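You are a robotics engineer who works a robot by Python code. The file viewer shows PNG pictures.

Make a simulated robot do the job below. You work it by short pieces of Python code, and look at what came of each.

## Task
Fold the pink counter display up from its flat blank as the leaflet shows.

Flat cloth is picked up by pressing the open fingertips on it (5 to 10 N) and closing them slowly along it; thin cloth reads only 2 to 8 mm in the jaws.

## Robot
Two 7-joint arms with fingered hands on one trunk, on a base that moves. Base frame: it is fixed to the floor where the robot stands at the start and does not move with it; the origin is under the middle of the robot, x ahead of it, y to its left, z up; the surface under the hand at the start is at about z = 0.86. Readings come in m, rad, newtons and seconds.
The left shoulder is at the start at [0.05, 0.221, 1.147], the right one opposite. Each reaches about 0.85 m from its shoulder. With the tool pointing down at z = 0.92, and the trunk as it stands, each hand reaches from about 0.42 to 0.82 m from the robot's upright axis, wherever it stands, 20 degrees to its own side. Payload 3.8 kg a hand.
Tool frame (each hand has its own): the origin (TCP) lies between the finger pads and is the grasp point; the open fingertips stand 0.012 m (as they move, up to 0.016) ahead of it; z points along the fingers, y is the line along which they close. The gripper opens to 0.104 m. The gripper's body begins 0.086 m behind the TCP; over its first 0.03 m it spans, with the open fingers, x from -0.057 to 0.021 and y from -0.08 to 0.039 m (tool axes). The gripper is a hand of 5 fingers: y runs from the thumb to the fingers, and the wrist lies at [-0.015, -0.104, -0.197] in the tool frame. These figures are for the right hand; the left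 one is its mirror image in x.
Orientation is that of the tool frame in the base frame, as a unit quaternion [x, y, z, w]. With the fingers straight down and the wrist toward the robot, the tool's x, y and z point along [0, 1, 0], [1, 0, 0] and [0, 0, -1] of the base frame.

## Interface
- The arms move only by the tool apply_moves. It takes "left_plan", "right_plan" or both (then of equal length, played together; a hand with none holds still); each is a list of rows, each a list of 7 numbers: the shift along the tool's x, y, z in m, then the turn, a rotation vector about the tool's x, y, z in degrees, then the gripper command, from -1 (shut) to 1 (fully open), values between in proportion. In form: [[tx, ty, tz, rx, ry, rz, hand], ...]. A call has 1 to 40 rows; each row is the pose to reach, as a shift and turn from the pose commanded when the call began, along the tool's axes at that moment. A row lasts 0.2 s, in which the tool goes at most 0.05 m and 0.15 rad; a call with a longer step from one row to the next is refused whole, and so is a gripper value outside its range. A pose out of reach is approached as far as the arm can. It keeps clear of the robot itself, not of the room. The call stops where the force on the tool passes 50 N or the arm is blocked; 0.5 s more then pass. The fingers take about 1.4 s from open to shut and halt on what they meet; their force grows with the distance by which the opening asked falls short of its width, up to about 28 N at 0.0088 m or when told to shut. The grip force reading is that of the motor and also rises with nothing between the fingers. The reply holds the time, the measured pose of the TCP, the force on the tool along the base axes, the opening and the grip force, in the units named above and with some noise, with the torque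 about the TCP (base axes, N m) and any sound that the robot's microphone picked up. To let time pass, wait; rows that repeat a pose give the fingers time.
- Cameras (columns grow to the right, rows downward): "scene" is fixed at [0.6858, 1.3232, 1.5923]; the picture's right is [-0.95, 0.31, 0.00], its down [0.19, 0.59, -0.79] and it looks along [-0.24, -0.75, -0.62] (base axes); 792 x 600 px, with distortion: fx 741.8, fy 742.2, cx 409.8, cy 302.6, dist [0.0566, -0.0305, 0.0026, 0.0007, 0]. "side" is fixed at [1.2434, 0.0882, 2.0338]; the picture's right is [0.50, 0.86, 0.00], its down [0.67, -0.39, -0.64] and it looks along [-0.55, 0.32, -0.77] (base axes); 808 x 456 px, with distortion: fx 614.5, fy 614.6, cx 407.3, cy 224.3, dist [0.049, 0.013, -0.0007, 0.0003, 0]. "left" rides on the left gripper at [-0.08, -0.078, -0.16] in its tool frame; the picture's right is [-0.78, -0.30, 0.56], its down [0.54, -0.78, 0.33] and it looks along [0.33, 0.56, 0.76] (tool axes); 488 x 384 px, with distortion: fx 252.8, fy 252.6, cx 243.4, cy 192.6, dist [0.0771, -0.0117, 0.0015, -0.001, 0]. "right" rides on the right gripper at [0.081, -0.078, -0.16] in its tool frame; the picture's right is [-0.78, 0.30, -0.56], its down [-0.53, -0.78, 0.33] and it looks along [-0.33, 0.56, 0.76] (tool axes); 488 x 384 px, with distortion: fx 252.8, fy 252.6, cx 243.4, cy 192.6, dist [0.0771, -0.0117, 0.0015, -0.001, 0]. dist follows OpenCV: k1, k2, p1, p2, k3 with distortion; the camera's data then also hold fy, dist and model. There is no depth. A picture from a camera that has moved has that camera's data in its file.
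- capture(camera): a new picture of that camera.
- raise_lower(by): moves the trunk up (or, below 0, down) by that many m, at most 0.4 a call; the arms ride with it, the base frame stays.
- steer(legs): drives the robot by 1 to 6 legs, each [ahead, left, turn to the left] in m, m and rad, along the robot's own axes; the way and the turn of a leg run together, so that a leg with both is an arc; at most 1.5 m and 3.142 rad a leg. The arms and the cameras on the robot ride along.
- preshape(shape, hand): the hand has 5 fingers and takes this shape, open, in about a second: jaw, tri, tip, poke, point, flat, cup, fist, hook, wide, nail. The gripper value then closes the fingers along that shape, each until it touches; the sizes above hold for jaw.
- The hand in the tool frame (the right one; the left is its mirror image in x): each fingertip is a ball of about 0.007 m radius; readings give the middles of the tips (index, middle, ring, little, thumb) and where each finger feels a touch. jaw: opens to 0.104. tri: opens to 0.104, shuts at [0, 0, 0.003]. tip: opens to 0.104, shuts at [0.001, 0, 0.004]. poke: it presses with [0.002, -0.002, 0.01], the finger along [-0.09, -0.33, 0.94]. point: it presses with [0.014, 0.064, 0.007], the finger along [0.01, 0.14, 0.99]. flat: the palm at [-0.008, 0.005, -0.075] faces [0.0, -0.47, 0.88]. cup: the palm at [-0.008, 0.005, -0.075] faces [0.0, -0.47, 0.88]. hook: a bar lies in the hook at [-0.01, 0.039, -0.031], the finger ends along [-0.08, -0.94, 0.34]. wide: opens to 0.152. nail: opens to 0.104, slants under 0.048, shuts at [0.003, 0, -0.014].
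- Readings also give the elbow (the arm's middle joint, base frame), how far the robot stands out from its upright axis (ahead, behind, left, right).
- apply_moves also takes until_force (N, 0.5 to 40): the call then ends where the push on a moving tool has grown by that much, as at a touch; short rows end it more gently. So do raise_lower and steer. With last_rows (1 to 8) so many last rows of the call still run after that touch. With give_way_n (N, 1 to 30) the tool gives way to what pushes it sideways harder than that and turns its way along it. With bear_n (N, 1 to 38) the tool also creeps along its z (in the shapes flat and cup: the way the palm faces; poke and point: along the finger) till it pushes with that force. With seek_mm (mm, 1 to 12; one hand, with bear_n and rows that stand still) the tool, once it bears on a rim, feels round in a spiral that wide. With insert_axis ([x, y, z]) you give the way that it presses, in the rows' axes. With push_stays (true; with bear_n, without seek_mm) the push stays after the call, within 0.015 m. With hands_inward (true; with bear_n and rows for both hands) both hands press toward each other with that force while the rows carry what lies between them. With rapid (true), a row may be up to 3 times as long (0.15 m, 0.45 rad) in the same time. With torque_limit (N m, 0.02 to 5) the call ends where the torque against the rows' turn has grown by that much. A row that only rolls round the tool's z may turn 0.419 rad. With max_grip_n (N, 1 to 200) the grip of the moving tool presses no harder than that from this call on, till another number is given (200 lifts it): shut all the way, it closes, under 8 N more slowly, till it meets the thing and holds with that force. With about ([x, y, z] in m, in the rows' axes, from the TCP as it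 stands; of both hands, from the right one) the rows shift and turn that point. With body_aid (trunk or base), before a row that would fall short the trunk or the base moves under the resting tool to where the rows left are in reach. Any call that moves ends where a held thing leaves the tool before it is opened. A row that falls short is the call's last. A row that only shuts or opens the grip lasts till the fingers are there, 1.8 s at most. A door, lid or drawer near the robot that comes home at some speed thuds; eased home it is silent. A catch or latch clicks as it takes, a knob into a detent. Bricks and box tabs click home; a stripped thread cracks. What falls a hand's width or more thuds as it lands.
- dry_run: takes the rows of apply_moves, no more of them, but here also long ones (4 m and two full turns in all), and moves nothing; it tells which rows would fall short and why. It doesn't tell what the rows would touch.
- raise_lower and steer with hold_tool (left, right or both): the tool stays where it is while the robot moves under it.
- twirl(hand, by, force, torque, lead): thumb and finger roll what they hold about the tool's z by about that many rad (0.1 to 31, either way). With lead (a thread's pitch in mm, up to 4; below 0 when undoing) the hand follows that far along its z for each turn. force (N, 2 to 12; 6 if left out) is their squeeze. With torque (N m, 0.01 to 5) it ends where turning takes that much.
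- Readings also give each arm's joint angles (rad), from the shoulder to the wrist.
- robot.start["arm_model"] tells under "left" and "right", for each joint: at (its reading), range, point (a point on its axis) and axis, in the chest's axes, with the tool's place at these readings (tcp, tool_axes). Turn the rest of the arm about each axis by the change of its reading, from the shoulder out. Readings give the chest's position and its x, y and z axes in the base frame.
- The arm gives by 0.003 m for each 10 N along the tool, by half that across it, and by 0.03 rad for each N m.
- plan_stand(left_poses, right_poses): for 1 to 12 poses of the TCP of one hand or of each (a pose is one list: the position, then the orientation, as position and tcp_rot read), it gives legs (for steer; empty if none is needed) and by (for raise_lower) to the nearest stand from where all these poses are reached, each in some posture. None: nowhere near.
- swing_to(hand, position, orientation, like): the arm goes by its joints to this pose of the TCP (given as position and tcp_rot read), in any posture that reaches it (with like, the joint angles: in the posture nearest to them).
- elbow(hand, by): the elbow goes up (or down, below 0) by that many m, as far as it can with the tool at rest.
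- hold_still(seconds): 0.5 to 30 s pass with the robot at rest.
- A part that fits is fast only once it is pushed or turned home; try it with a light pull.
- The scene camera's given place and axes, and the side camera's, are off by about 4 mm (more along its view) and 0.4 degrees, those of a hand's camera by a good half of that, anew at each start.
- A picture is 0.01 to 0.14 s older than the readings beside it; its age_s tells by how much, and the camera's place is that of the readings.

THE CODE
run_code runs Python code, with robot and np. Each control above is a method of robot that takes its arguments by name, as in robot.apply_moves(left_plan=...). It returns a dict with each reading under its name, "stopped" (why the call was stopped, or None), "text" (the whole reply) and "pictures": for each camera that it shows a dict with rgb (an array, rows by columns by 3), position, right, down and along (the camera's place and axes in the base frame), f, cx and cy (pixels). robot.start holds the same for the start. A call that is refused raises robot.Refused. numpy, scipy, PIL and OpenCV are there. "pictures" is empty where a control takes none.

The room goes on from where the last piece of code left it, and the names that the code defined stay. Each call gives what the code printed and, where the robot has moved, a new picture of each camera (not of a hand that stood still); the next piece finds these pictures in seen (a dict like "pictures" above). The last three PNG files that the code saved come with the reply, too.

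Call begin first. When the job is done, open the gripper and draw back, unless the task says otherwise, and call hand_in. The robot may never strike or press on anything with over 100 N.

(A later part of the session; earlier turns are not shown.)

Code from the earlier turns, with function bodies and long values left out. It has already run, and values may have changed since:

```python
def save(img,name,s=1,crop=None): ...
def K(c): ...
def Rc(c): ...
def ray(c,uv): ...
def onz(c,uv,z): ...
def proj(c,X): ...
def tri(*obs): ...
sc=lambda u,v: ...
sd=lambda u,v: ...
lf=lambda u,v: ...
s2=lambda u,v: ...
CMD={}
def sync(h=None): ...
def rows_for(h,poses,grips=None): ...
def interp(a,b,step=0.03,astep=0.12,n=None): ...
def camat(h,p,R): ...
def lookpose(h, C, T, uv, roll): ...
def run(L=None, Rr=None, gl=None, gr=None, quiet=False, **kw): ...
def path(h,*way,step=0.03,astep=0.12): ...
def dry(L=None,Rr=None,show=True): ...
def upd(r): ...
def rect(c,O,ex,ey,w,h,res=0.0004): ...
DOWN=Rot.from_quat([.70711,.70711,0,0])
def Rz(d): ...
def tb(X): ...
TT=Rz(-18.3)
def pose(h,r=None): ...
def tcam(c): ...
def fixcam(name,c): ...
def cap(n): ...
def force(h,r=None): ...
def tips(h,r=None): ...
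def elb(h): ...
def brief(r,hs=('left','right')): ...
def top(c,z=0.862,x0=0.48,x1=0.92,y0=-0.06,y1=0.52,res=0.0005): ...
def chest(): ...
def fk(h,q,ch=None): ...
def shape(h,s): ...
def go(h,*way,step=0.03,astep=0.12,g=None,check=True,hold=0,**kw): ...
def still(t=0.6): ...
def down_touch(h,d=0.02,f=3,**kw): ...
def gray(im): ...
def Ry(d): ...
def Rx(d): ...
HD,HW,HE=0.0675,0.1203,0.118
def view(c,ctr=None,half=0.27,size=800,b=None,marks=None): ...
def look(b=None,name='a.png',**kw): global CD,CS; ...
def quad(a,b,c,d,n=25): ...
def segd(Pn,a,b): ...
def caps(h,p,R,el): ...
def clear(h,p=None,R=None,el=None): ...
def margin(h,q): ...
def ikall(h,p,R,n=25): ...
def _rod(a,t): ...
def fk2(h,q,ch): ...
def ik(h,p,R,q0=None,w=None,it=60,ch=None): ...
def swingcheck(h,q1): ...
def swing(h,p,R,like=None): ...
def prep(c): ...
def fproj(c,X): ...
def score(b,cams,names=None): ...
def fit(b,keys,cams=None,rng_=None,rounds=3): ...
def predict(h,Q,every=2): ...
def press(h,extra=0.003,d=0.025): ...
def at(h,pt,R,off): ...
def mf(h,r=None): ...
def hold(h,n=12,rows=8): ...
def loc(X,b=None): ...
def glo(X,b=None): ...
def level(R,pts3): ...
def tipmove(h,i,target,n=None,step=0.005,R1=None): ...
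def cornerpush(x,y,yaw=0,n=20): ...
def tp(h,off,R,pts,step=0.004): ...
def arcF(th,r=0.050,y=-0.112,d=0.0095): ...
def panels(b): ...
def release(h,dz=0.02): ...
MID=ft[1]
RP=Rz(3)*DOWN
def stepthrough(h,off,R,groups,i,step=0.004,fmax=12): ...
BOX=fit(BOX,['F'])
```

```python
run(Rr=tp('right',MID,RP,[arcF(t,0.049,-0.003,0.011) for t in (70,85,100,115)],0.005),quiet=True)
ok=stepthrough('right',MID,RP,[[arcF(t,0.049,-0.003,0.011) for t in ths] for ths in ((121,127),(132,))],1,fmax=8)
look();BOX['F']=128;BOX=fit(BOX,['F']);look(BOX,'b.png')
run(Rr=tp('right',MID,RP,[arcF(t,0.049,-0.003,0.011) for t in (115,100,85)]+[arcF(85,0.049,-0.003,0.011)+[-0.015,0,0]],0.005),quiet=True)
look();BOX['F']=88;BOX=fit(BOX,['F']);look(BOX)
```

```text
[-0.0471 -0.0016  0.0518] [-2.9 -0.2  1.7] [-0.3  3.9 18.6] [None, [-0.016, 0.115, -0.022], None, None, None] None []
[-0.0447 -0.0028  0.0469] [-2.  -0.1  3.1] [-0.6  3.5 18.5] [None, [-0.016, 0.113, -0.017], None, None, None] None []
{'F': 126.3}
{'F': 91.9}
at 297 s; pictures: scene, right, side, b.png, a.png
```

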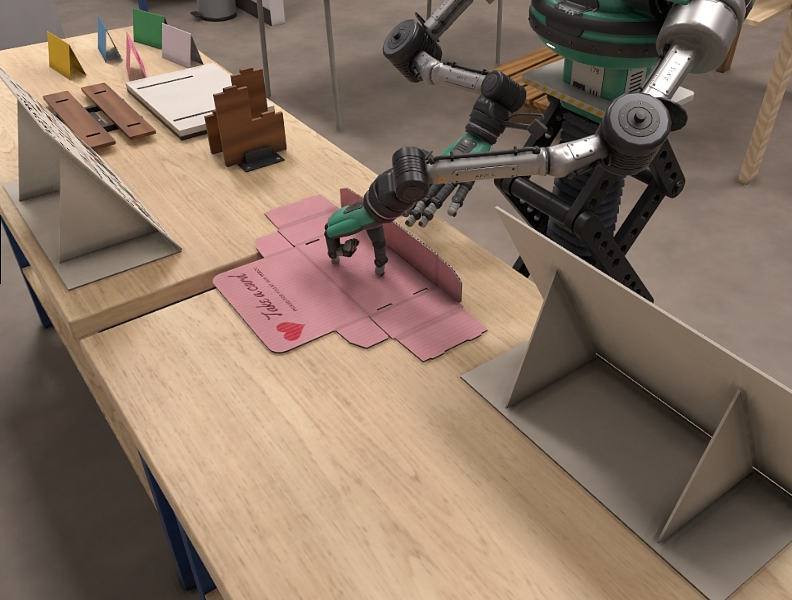

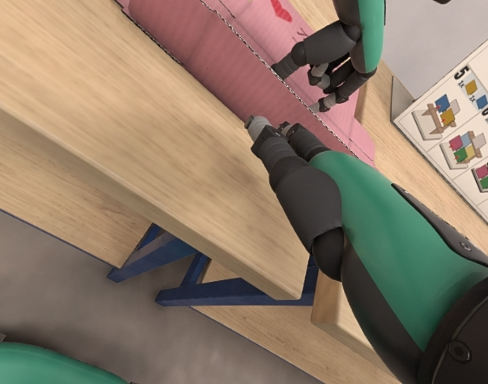

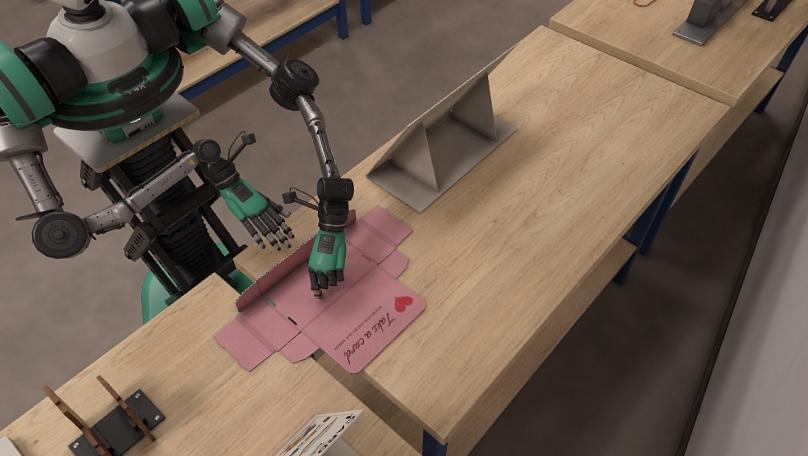

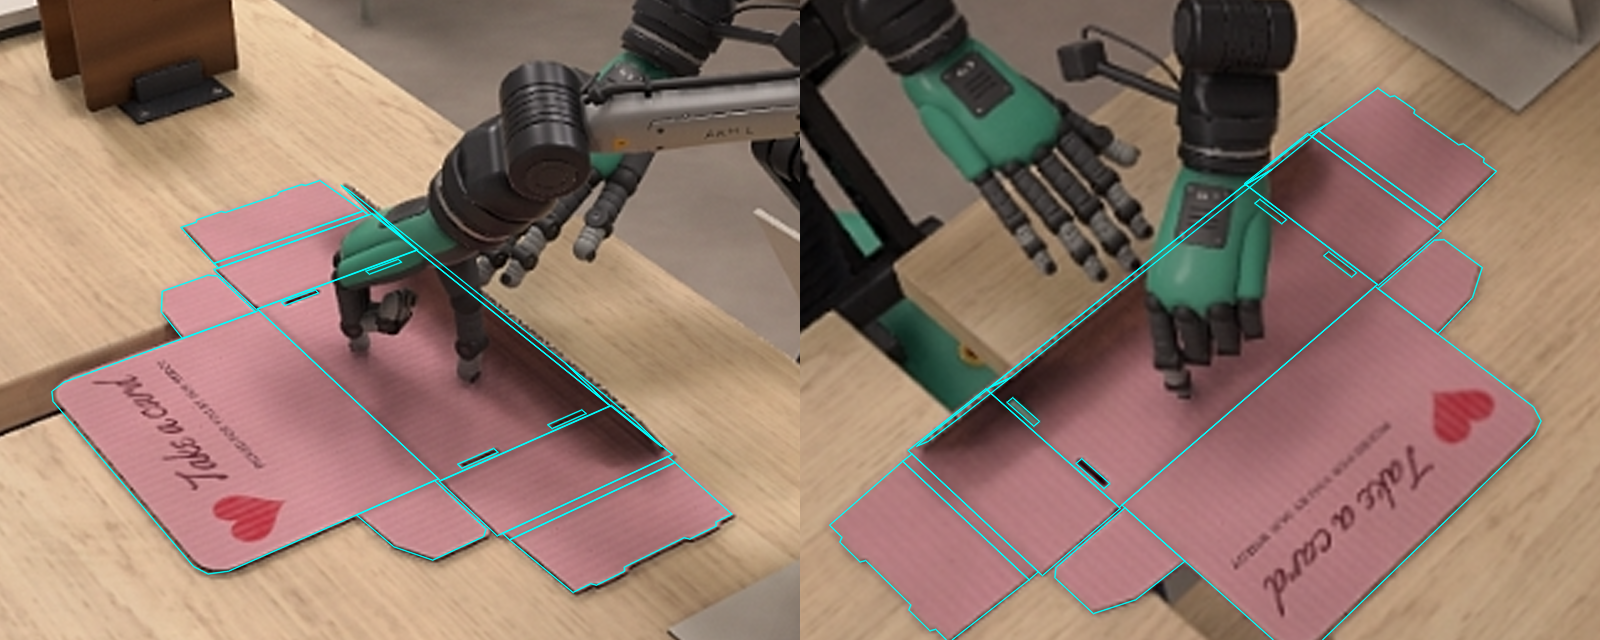

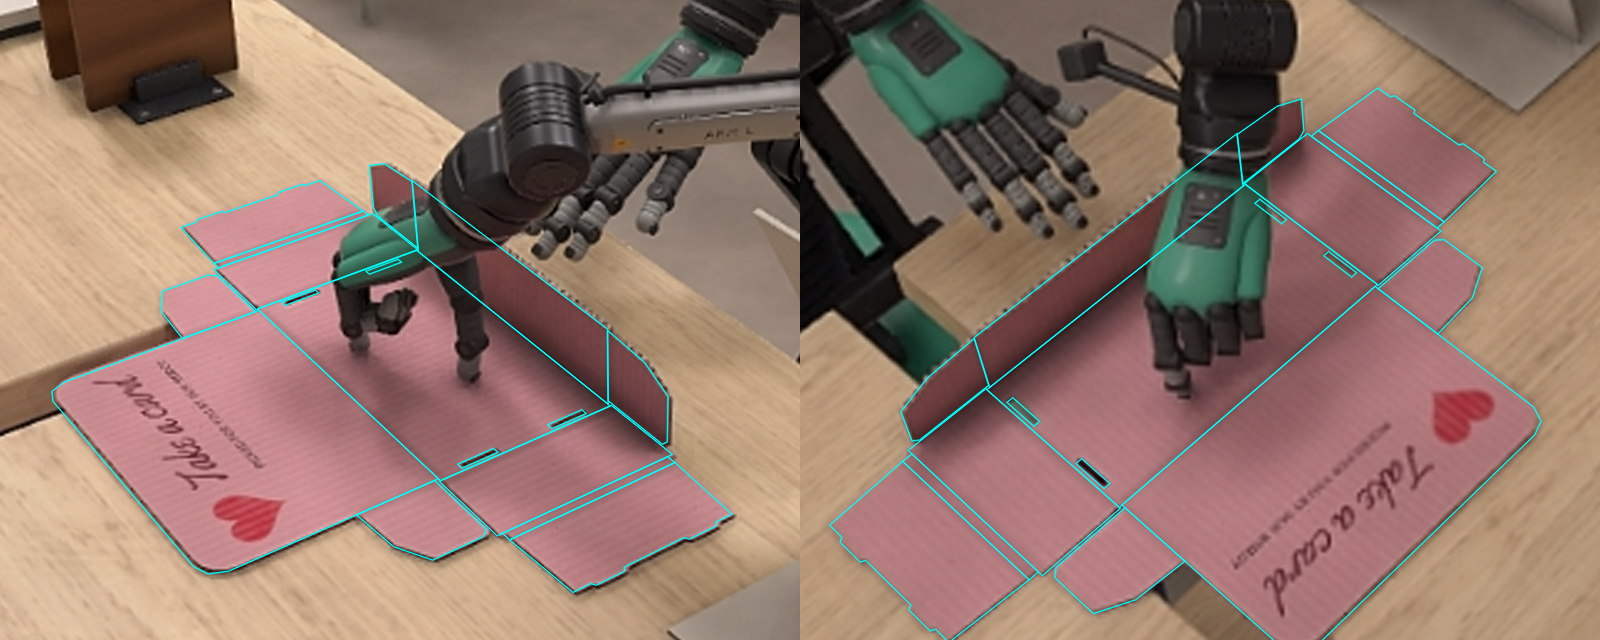

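```python
release('left',0.03)
go('left',((0.53,0.22,1.0),Rz(-45)*DOWN),((0.48,0.33,1.08),Rz(-30)*DOWN),quiet=True)
go('right',(CMD['right'][0]+[-0.01,0,0.07],RP),quiet=True)
shape('right','jaw')
look();BOX=fit(BOX,['x','y','yaw','F'],rng_={'F':6})
RG=Rz(BOX['yaw'])*DOWN
pw=glo([-HD-0.0012,0.008,0.040])
go('right',(pw+[0,0,0.07],RG),g=-0.15,hold=2,quiet=True)
go('right',(pw,RG),step=0.01,quiet=True)
def grip(h,n=10,g=-1,rows=4):
    r=run(**{('L' if h=='left' else 'Rr'):[CMD[h]]*rows,('gl' if h=='left' else 'gr'):g},max_grip_n=n);print(r[h+'_gripper_force']);return r
grip('right',10,rows=8)
look(BOX)
```

```text
{'x': 0.5204, 'y': 0.1565, 'yaw': -0.9, 'F': 90.9}
t=310.6 stop=None
 right p=[0.4505 0.1647 0.9013] F=[ 0.2  0.  -0.1] w=0.0 elbow=[ 0.2  -0.14  1.08]
  | left_mean force: [0.1, -0.14, 0.01]
  | right_mean force: [-0.05, 0.17, 0.02]
  | right_touch: [[0.0067, -0.002, 0.0044], [-0.0106, -0.0028, 0.004], [-0.0272, -0.0055, 0.0002], -, [0.0005, -0.006, 0.0035]]
10.3
at 311 s; pictures: scene, right, left, side, a.png
```

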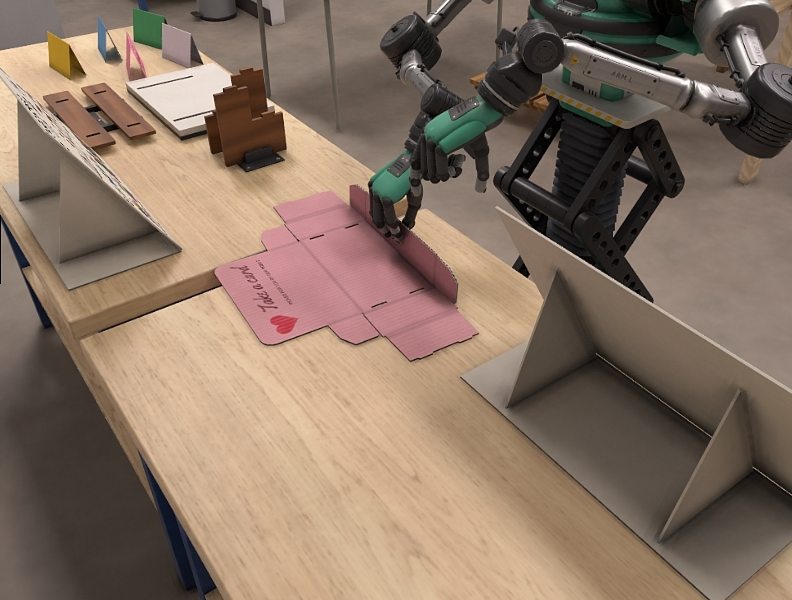

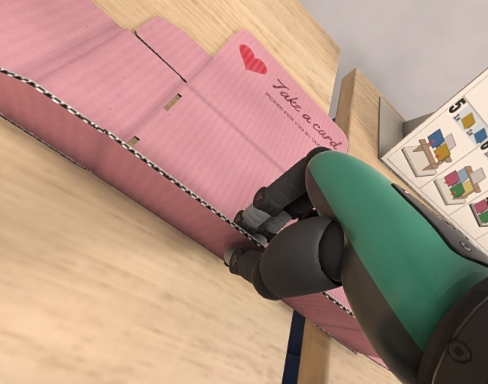

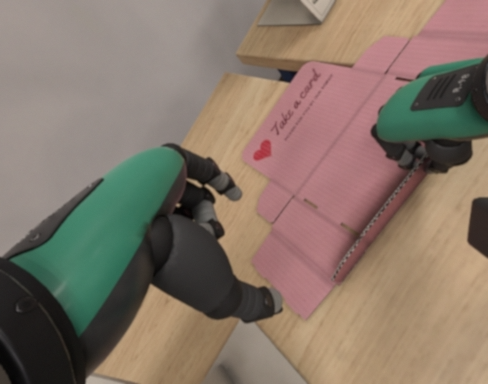

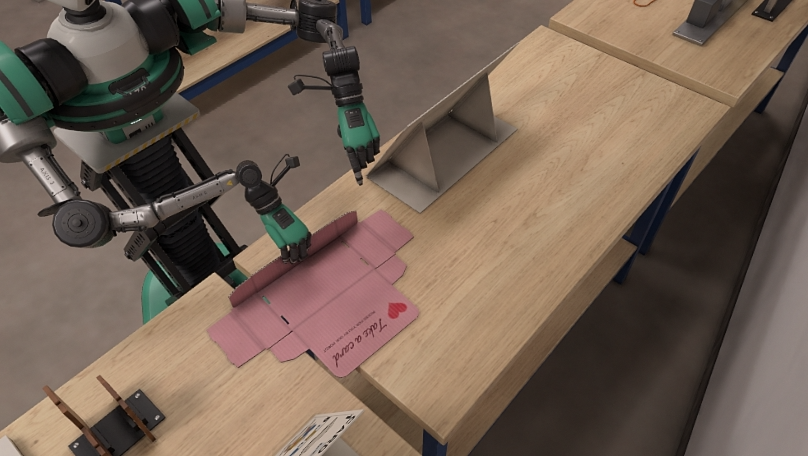

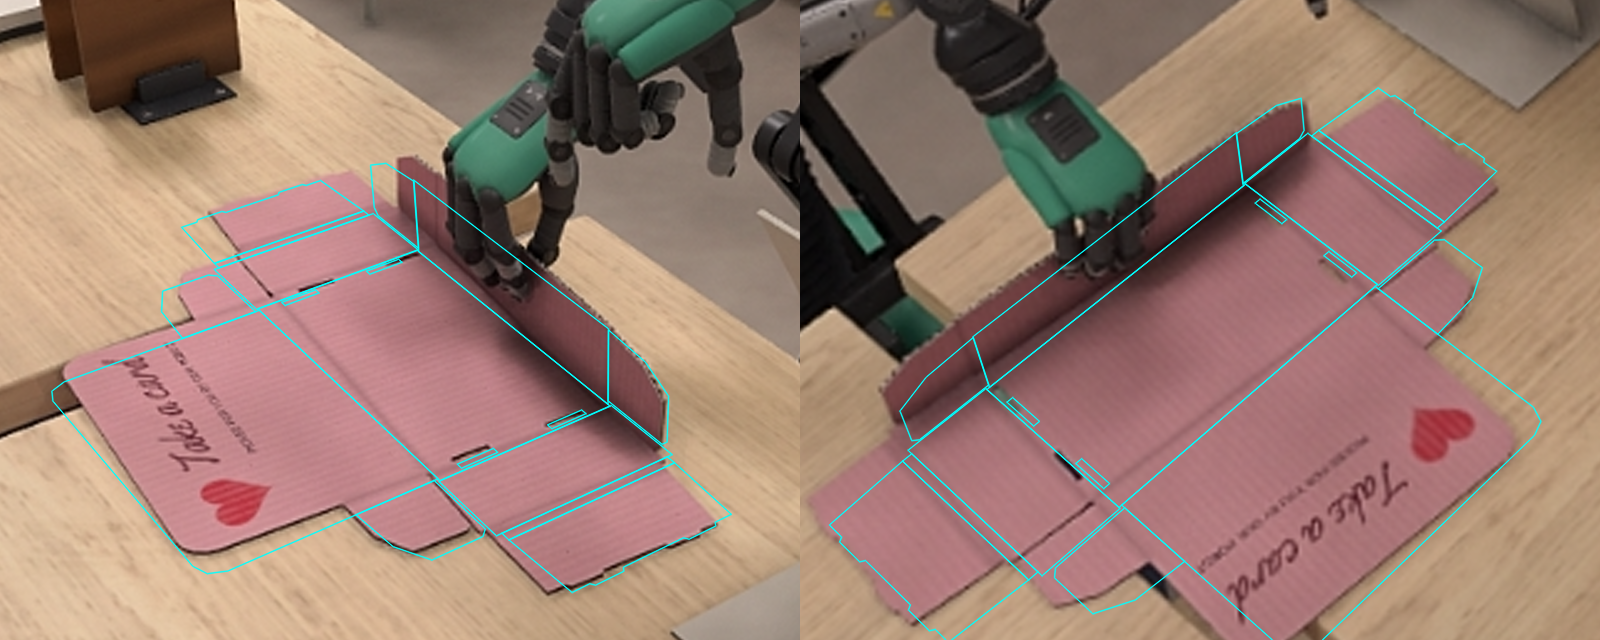

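```python
BOX.update(yaw=-6.5,x=0.514,y=0.150);BOX=fit(BOX,['yaw','x','y','F'],rng_={'F':8})
def carry(h,x,y,yaw,step=0.006,dz=0):
    global BOX
    p,R=CMD[h];l=loc(p);b={**BOX,'x':x,'y':y,'yaw':yaw}
    r=go(h,(glo(l,b)+[0,0,dz],Rz(yaw-BOX['yaw'])*R),step=step,astep=0.03,hold=2);BOX=b;return r
carry('right',0.445,0.159,0)
look();BOX=fit(BOX,['yaw','x','y','F'],rng_={'F':8});look(BOX)
```

```text
{'yaw': -4.9, 'x': 0.5133, 'y': 0.1511, 'F': 88.4}
t=313.5 stop=None
 right p=[0.3826 0.1695 0.9021] F=[ 0.4 -1.   0.6] w=0.0 elbow=[ 0.18 -0.17  1.07]
  | left_mean force: [-0.15, -0.31, 0.07]
  | right_mean force: [0.86, -0.2, 0.08]
  | right_touch: [[0.0074, -0.0017, 0.0037], [-0.0103, -0.004, 0.0055], [-0.0264, -0.0059, -0.0003], -, [-0.0002, -0.005, 0.003]]
{'yaw': -3.6, 'x': 0.4445, 'y': 0.1565, 'F': 88.4}
at 314 s; pictures: scene, right, side, a.png
```

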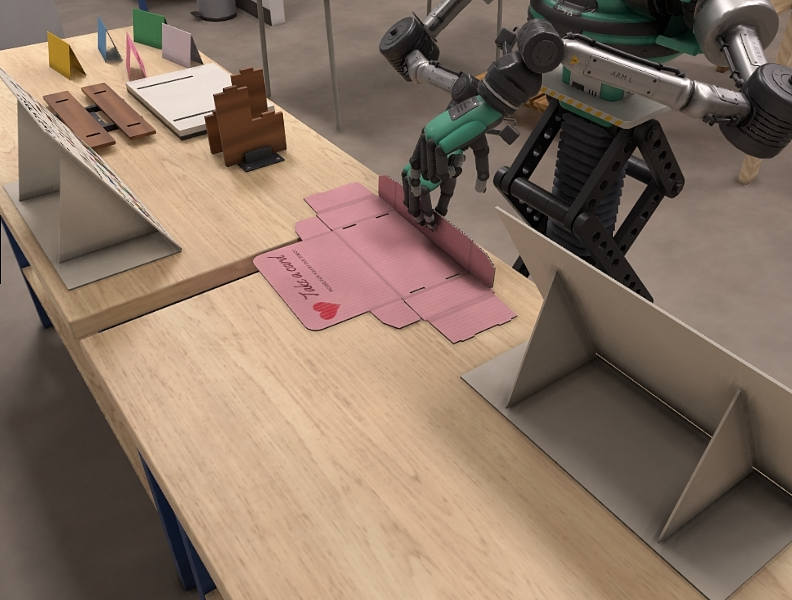

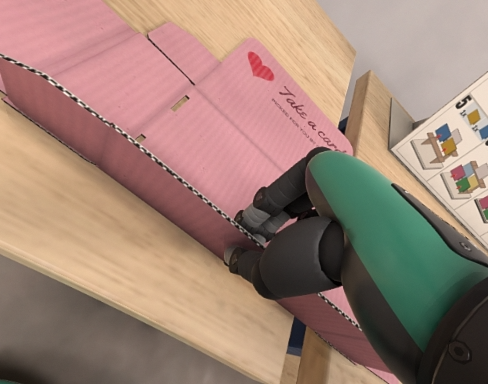

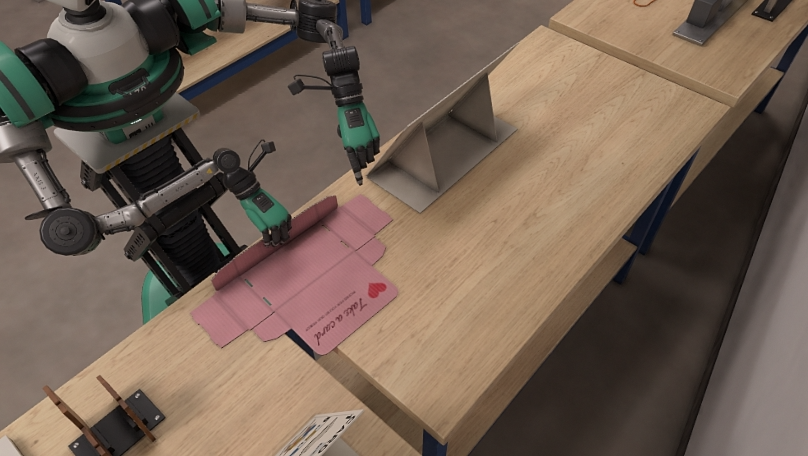

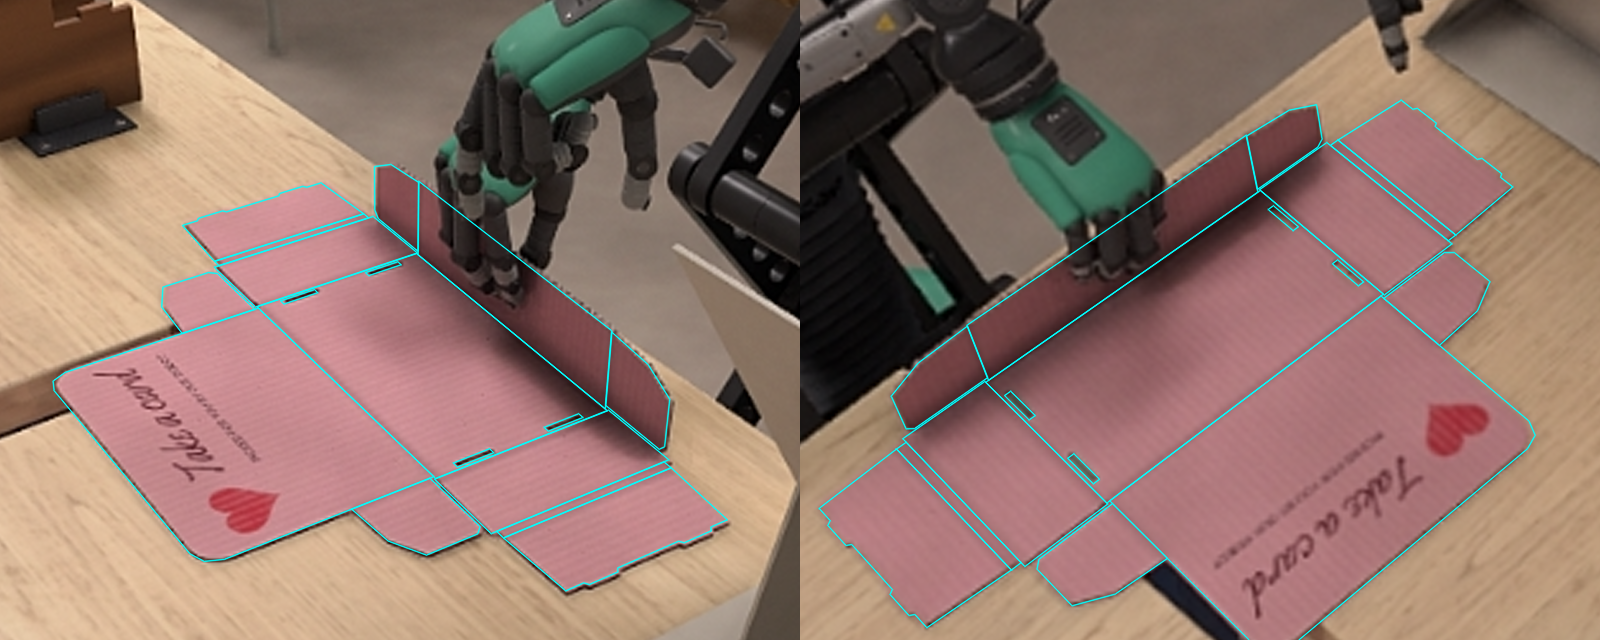

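```python
def ungrip(h,g=-0.2,rows=4):
    return run(**{('L' if h=='left' else 'Rr'):[CMD[h]]*rows,('gl' if h=='left' else 'gr'):g},quiet=True)
ungrip('right')
go('right',(CMD['right'][0]+[0,0,0.07],CMD['right'][1]),((0.50,0.03,1.0),DOWN),quiet=True)
go('left',((0.42,0.25,1.02),Rz(-45)*DOWN),quiet=True)
r=upd(robot.steer(legs=[[0.11,0.02,0]]));print(brief(r),TT.apply(r['robot x, y, heading'][:2]+[0]),clear('left'))
shape('right','nail');r=ungrip('right',0.0);IX=np.array(r['right_fingertips'][0]);print(IX)
look();BOX=fit(BOX,['yaw','x','y','F'],rng_={'F':8});look(BOX)
def arcB(th,r=0.150,y=-0.10,d=0.0095):
    a=np.radians(th);return glo([HD+r*np.cos(a)+d*np.sin(a),y,r*np.sin(a)-d*np.cos(a)])
for tilt in (20,25,30):
    R=Rz(8)*Ry(tilt)*DOWN
    pb=arcB(0,0.176);pb[2]=0.8485
    Q=tp('right',IX,R,[pb+[0,0,0.08],pb],0.02);print(tilt,pb,predict('right',Q),dry(Rr=Q),R.apply(np.array(r['right_fingertips'])-IX)[:,2])
```

```text
t=321.2 stop=None
 left p=[0.5302 0.27   1.02  ] F=[-0.1 -0.3 -0.5] w=0.077 elbow=[0.24 0.58 1.16]
 right p=[0.6065 0.0504 1.0009] F=[-0.9  0.3  0.4] w=0.0409 elbow=[ 0.3  -0.21  1.12] [0.0482 0.1319 0.    ] (np.float64(0.108), 'leaflet', 'fore')
[-0.0004  0.0323 -0.011 ]
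{'yaw': -3.9, 'x': 0.4453, 'y': 0.1568, 'F': 87.0}
20 [0.6814 0.0403 0.8485] (array([ 1.07,  0.24, -1.07,  0.9 ,  0.82, -1.22,  0.44]), np.float64(0.0001), array([ 0.33, -0.13,  1.11]), (np.float64(0.077), 'leaflet2', 'palm')) True [0.     0.046  0.054  0.0625 0.0233]
25 [0.6814 0.0403 0.8485] (array([ 1.13,  0.16, -1.06,  0.72,  0.88, -1.27,  0.35]), np.float64(0.0001), array([ 0.34, -0.11,  1.13]), (np.float64(0.074), 'leaflet2', 'palm')) True [0.     0.0479 0.0557 0.064  0.0285]
30 [0.6814 0.0403 0.8485] (array([ 1.22,  0.01, -1.05,  0.41,  0.93, -1.28,  0.22]), np.float64(0.0001), array([ 0.35, -0.07,  1.15]), (np.float64(0.071), 'leaflet2', 'palm')) True [0.     0.0494 0.057  0.0651 0.0334]
at 324 s; pictures: scene, right, left, side, a.png
```

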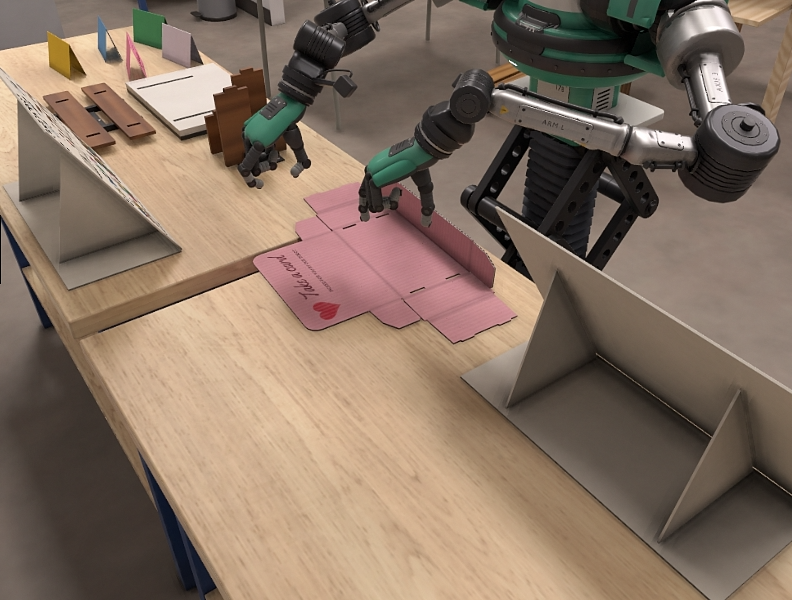

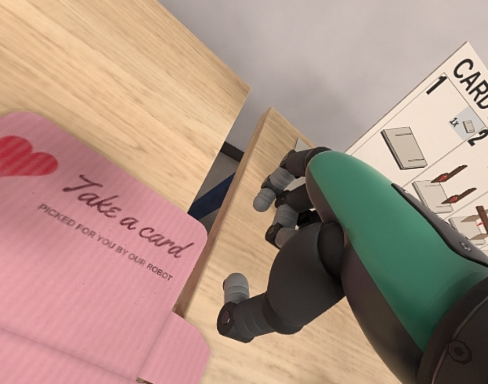

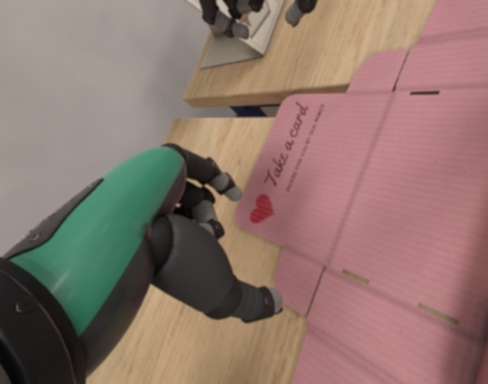

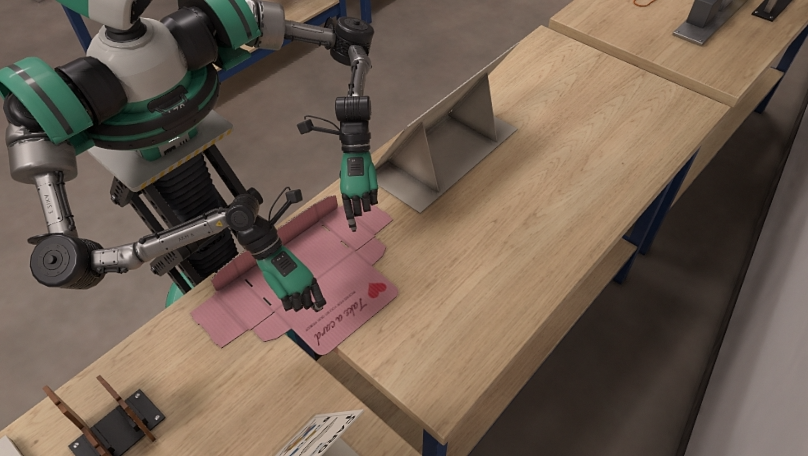

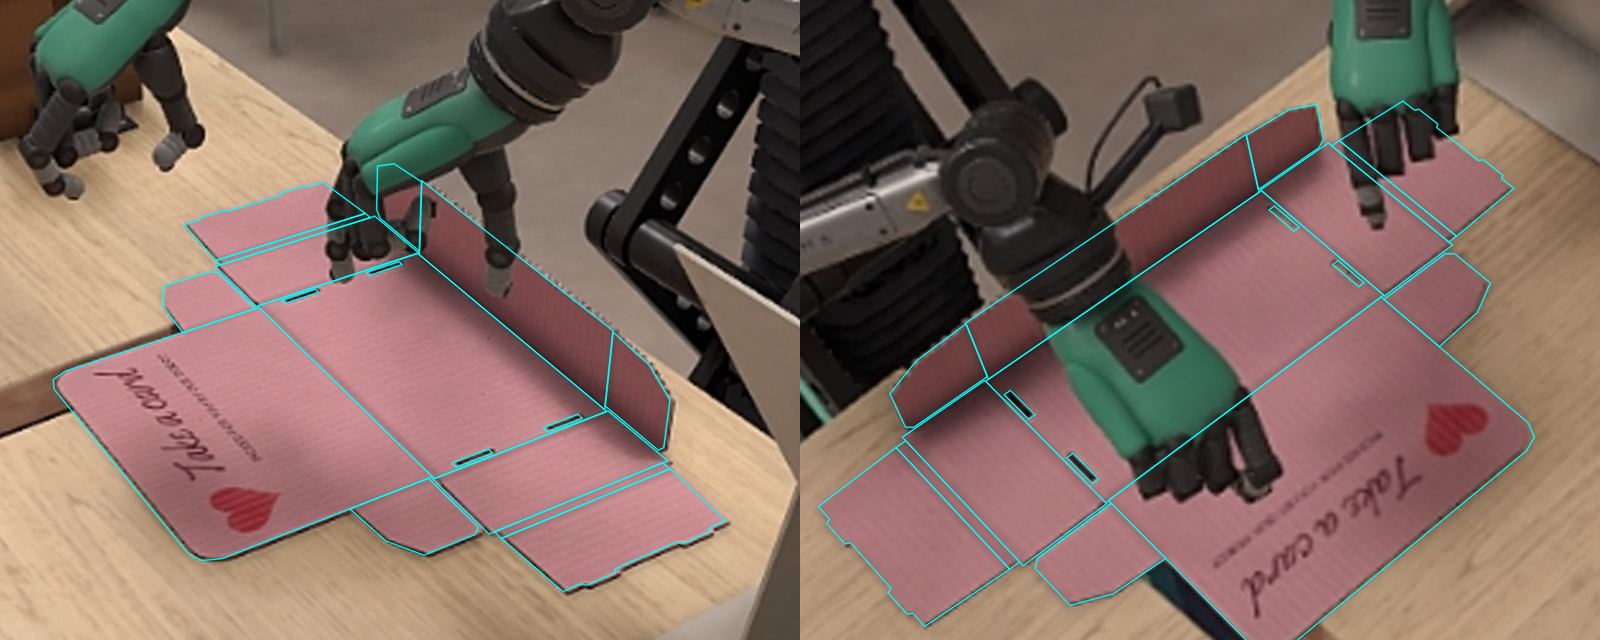

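```python
RL=Rz(-64)*Ry(1)*DOWN
ph=glo([0.0,-0.02,0.025])
Q=path('left',(ph+[0,0,0.07],RL),(ph,RL));print(predict('left',Q))
go('left',(ph+[0,0,0.07],RL),(ph,RL),g=0.4,hold=1,quiet=True);down_touch('left',0.02,3,quiet=True);hold('left',17,10)
r=ungrip('right',0.1);IX=np.array(r['right_fingertips'][0]);print(IX)
RB=Rz(3)*Ry(25)*DOWN
pb=arcB(0,0.177,-0.098);pb[2]=0.8505
go('right',at('right',pb+[0,0,0.05],RB,IX),hold=2,quiet=True);print(pb,tips('right')[0])
r=run(Rr=tp('right',IX,RB,[pb]),until_force=3);print(tips('right')[0])
if not r['stopped']:
    pu=arcB(0,0.152,-0.098);pu[2]=0.8505
    r=run(Rr=tp('right',IX,RB,[pu],0.003),until_force=3);print(tips('right')[0])
look(BOX)
```

```text
(array([ 0.84,  0.7 , -1.2 ,  1.96,  0.96, -0.99,  0.01]), np.float64(0.0), array([0.25, 0.52, 1.09]), (np.float64(0.116), 'leaflet', 'fore'))
t=331.1 stop=None
 left p=[0.445  0.1351 0.874 ] F=[ 1.  -1.8 18.1] w=0.0548 elbow=[0.25 0.52 1.08]
  | left_mean force: [-0.87, 1.28, 15.5]
  | left_touch: [[-0.0028, 0.0382, 0.0123], -, -, -, [-0.0042, -0.0356, 0.0124]]
  | right_mean force: [-0.04, -0.05, -0.17]
[ 0.0007  0.0358 -0.007 ]
[0.6825 0.0422 0.8505] [0.6448 0.0508 1.0076]
t=342.1 stop=None
 right p=[0.6481 0.0391 0.8592] F=[ 0.5 -0.2  1.5] w=0.0574 elbow=[ 0.34 -0.11  1.12]
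  | left_touch: [[-0.0029, 0.0484, 0.0107], -, -, -, [-0.0031, -0.0495, 0.0112]]
[0.6834 0.0417 0.8505]
t=344.6 stop=None
 right p=[0.6221 0.0405 0.8602] F=[ 0.3 -0.5  0.1] w=0.0574 elbow=[ 0.33 -0.14  1.11]
  | left_touch: [[-0.0024, 0.0468, 0.0115], -, -, -, [-0.0035, -0.0497, 0.01]]
[0.6574 0.0432 0.8515]
at 345 s; pictures: scene, right, left, side, a.png
```

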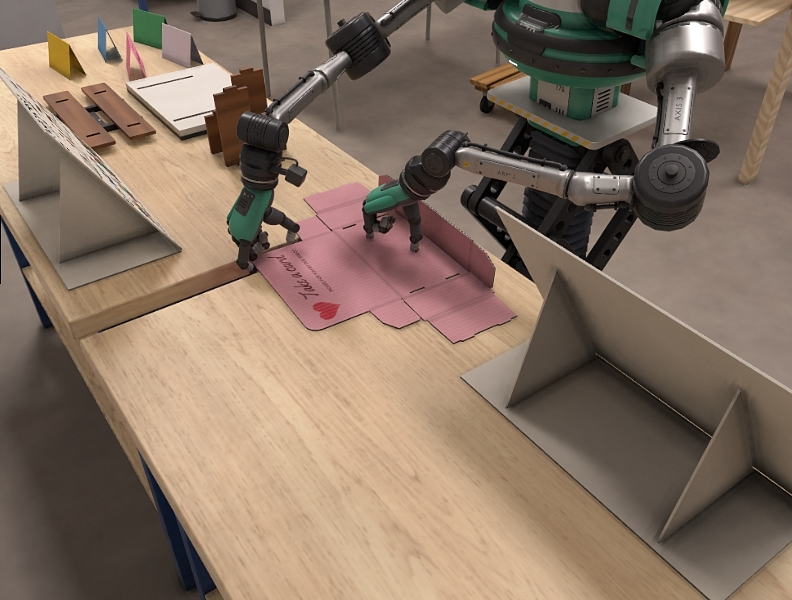

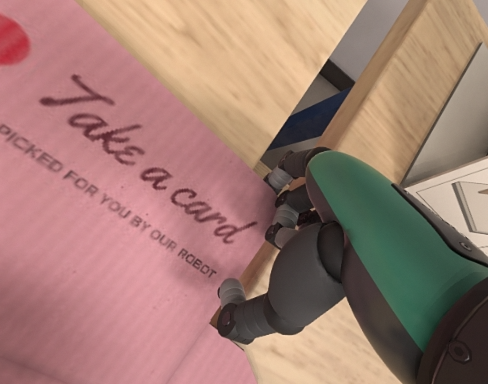

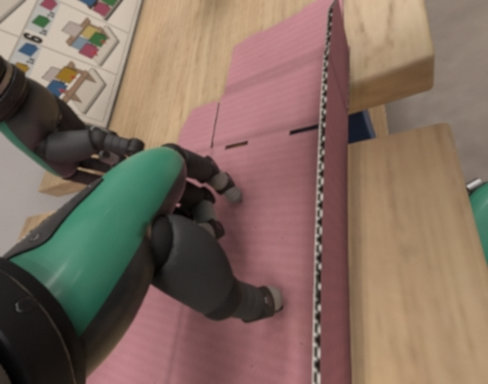

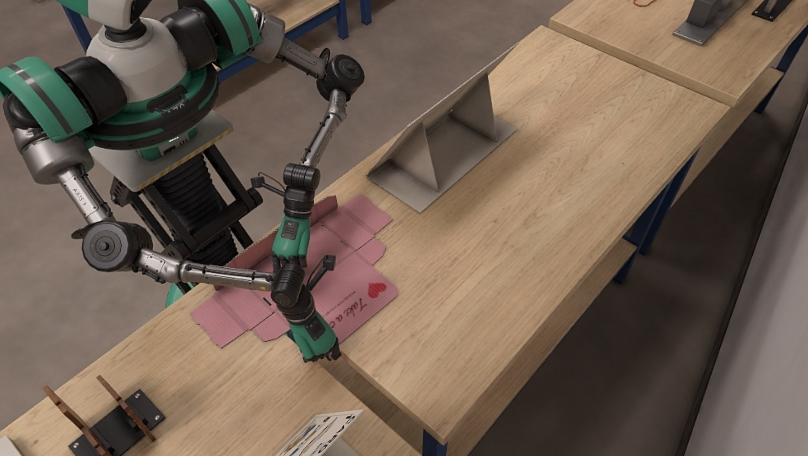

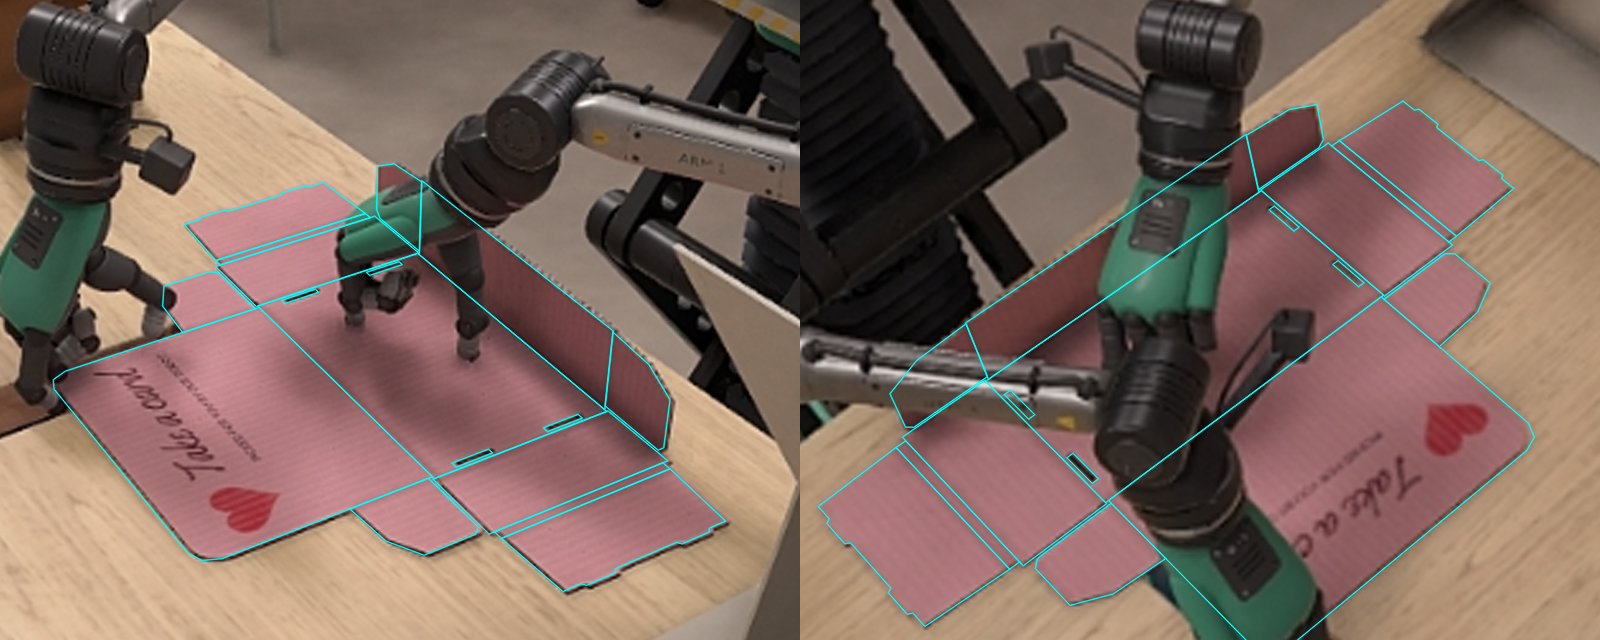

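```python
_run=run
def run(L=None,Rr=None,gl=None,gr=None,quiet=False,**kw):
    r=_run(L,Rr,gl,gr,quiet,**kw)
    if quiet:
        ex=[l[:260] for l in r['text'].split('\n') if any(w in l.lower() for w in ('reach','sound','click','heard','thud','clear of'))]
        if r['stopped'] and 'as much as was asked' not in r['stopped']: ex.append('STOP '+r['stopped'])
        for l in ex: print('  !',l)
    return r
def steps(h,groups,i,step=0.005,fmax=10):
    for g in groups:
        Q=path(h,*g,step=step,astep=0.06)
        if not dry(**{'L' if h=='left' else 'Rr':Q}): return False
        Q=Q+[Q[-1]]*3
        r=run(**{'L' if h=='left' else 'Rr':Q},quiet=True)
        o='right' if h=='left' else 'left'
        print(loc(tips(h)[i]),mf(h),mf(o),[None if t is None else np.round(t,3).tolist() for t in (r.get(h+'_touch') or [])])
        if r['stopped'] or np.linalg.norm(mf(h))>fmax or np.linalg.norm(Q[-1][0]-pose(h)[0])>0.012: print('HALT');return False
    return True
def PB(t,y=-0.098,r=0.153): return at('right',arcB(t,r,y),Rz(3)*Ry(25-t*0.35)*DOWN,IX)
ok=steps('right',[[PB(t) for t in (0,5,10)],[PB(t) for t in (15,20,25,30)],[PB(t,-0.095) for t in (35,40,45,50)],[PB(t,-0.09) for t in (55,60,65)]],0,0.007)
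look();BOX['B']=62;BOX=fit(BOX,['B','x','y','yaw']);look(BOX)
```

```text
[ 0.2184 -0.0994  0.016 ] [ 0.5  0.6 -1.1] [-1.7  2.7 17. ] [[0.0, 0.04, -0.019], None, None, None, None]
[ 0.2039 -0.0979  0.0662] [ 0.1 -0.1 -2.1] [-2.   2.1 17.9] [[0.001, 0.036, -0.015], None, None, None, None]
[ 0.1734 -0.0963  0.1078] [ 1.1 -1.  -1.6] [-0.9  2.1 17.5] [[0.0, 0.032, -0.011], None, None, None, None]
[ 0.1408 -0.0911  0.1323] [ 1.4 -0.6 -1.1] [-1.2  1.  16.9] [[0.001, 0.03, -0.009], None, None, None, None]
{'B': 64.8, 'x': 0.4442, 'y': 0.1565, 'yaw': -3.9}
at 354 s; pictures: scene, right, side, a.png
```

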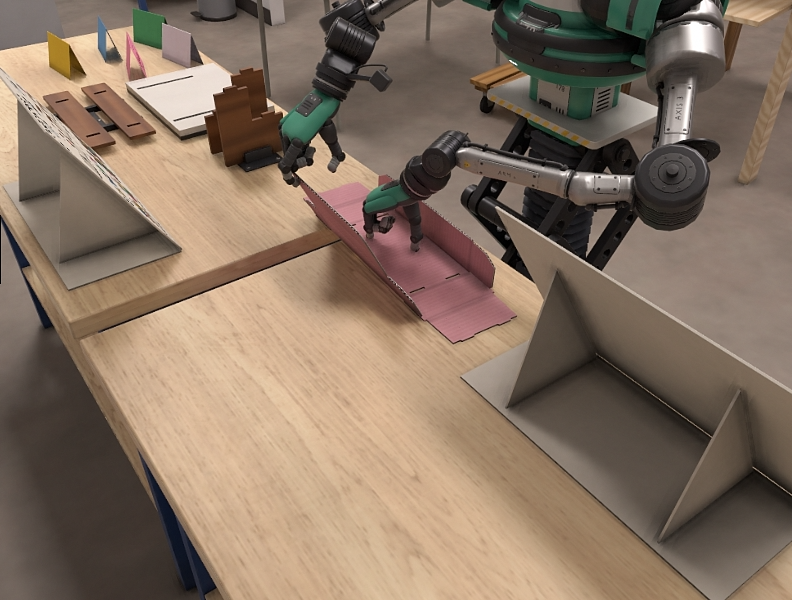

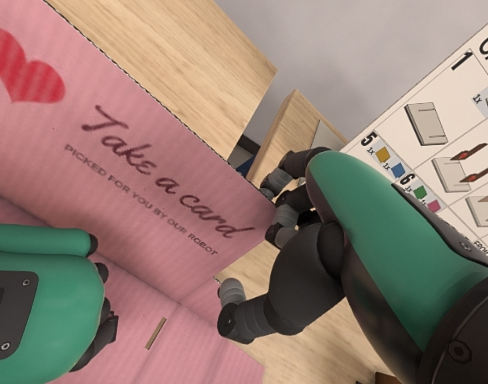

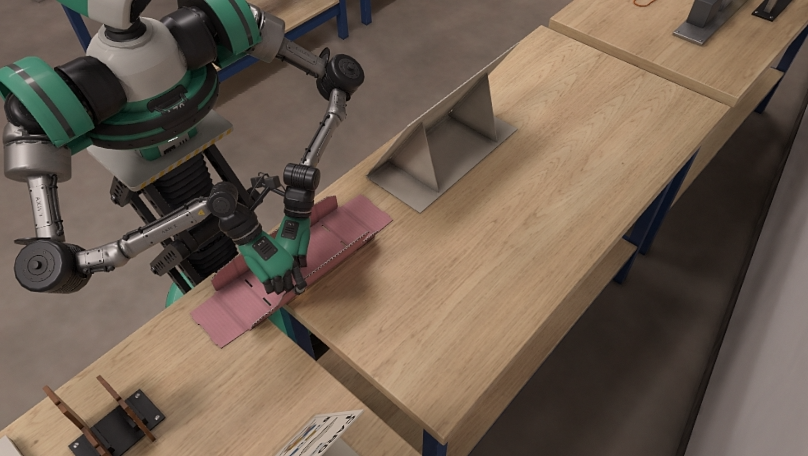

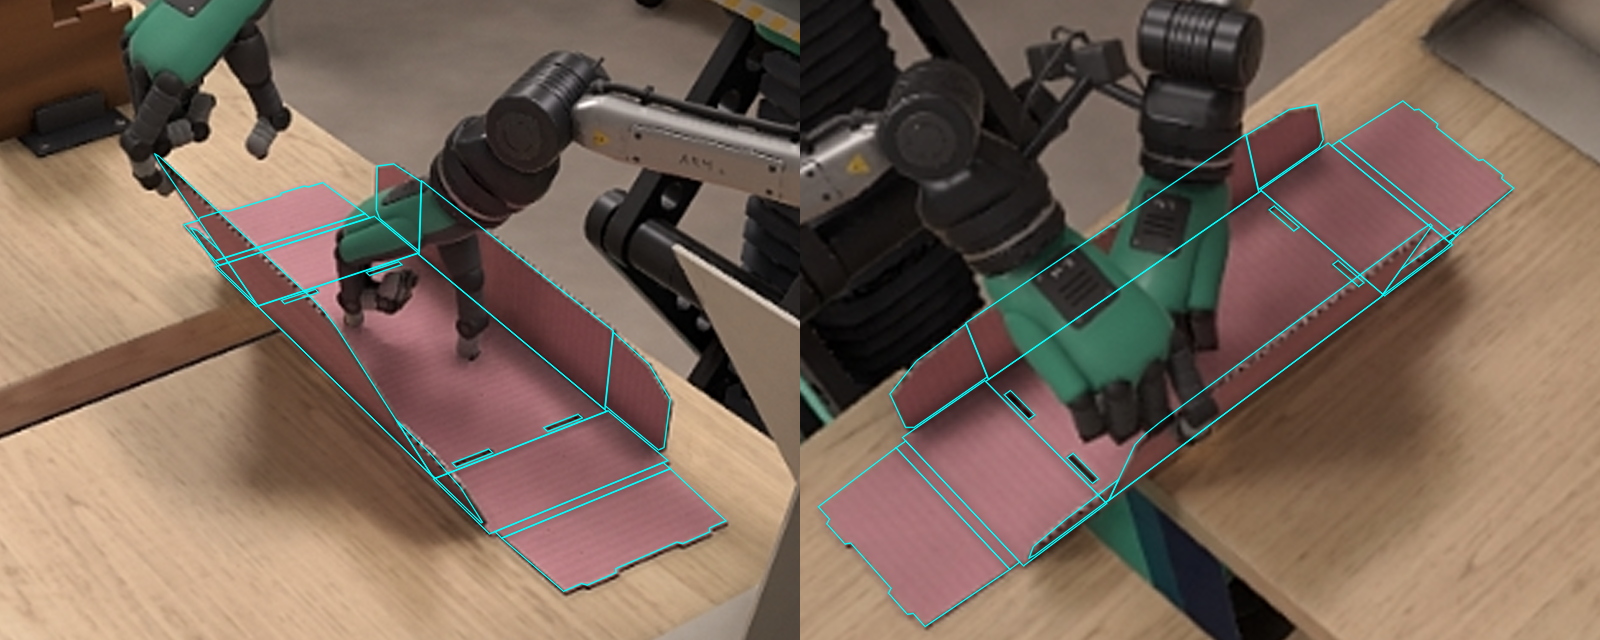

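```python
Q=path('right',*[PB(t,-0.09) for t in (55,45,35,28,22)],PB(22,-0.09,0.185),step=0.01)
run(Rr=Q,quiet=True)
go('right',(CMD['right'][0]+[0.0,0,0.07],CMD['right'][1]),((0.56,-0.04,1.02),Rz(30)*DOWN),quiet=True)
release('left',0.03)
go('left',((0.46,0.2,1.0),Rz(-50)*DOWN),((0.52,0.26,1.06),Rz(-20)*DOWN),quiet=True)
shape('right','tip');shape('left','nail')
look();BOX['B']=33;BOX=fit(BOX,['B','x','y','yaw','F']);look(BOX)
RR=Rz(BOX['yaw']+88)*Ry(1)*DOWN
ph=glo([-0.033,-0.188,0.025]);print(ph)
Q=path('right',(ph+[0,0,0.08],RR),(ph,RR));print(predict('right',Q),dry(Rr=Q))
```

```text
{'B': 30.2, 'x': 0.4453, 'y': 0.1563, 'yaw': -3.9, 'F': 87.0}
[ 0.3995 -0.029   0.8875]
(array([ 0.53,  1.14, -0.86,  2.06,  1.53, -1.  , -0.83]), np.float64(0.0), array([ 0.16, -0.34,  1.13]), (np.float64(0.109), 'holder', 'fore')) True
at 365 s; pictures: scene, right, left, side, a.png
```

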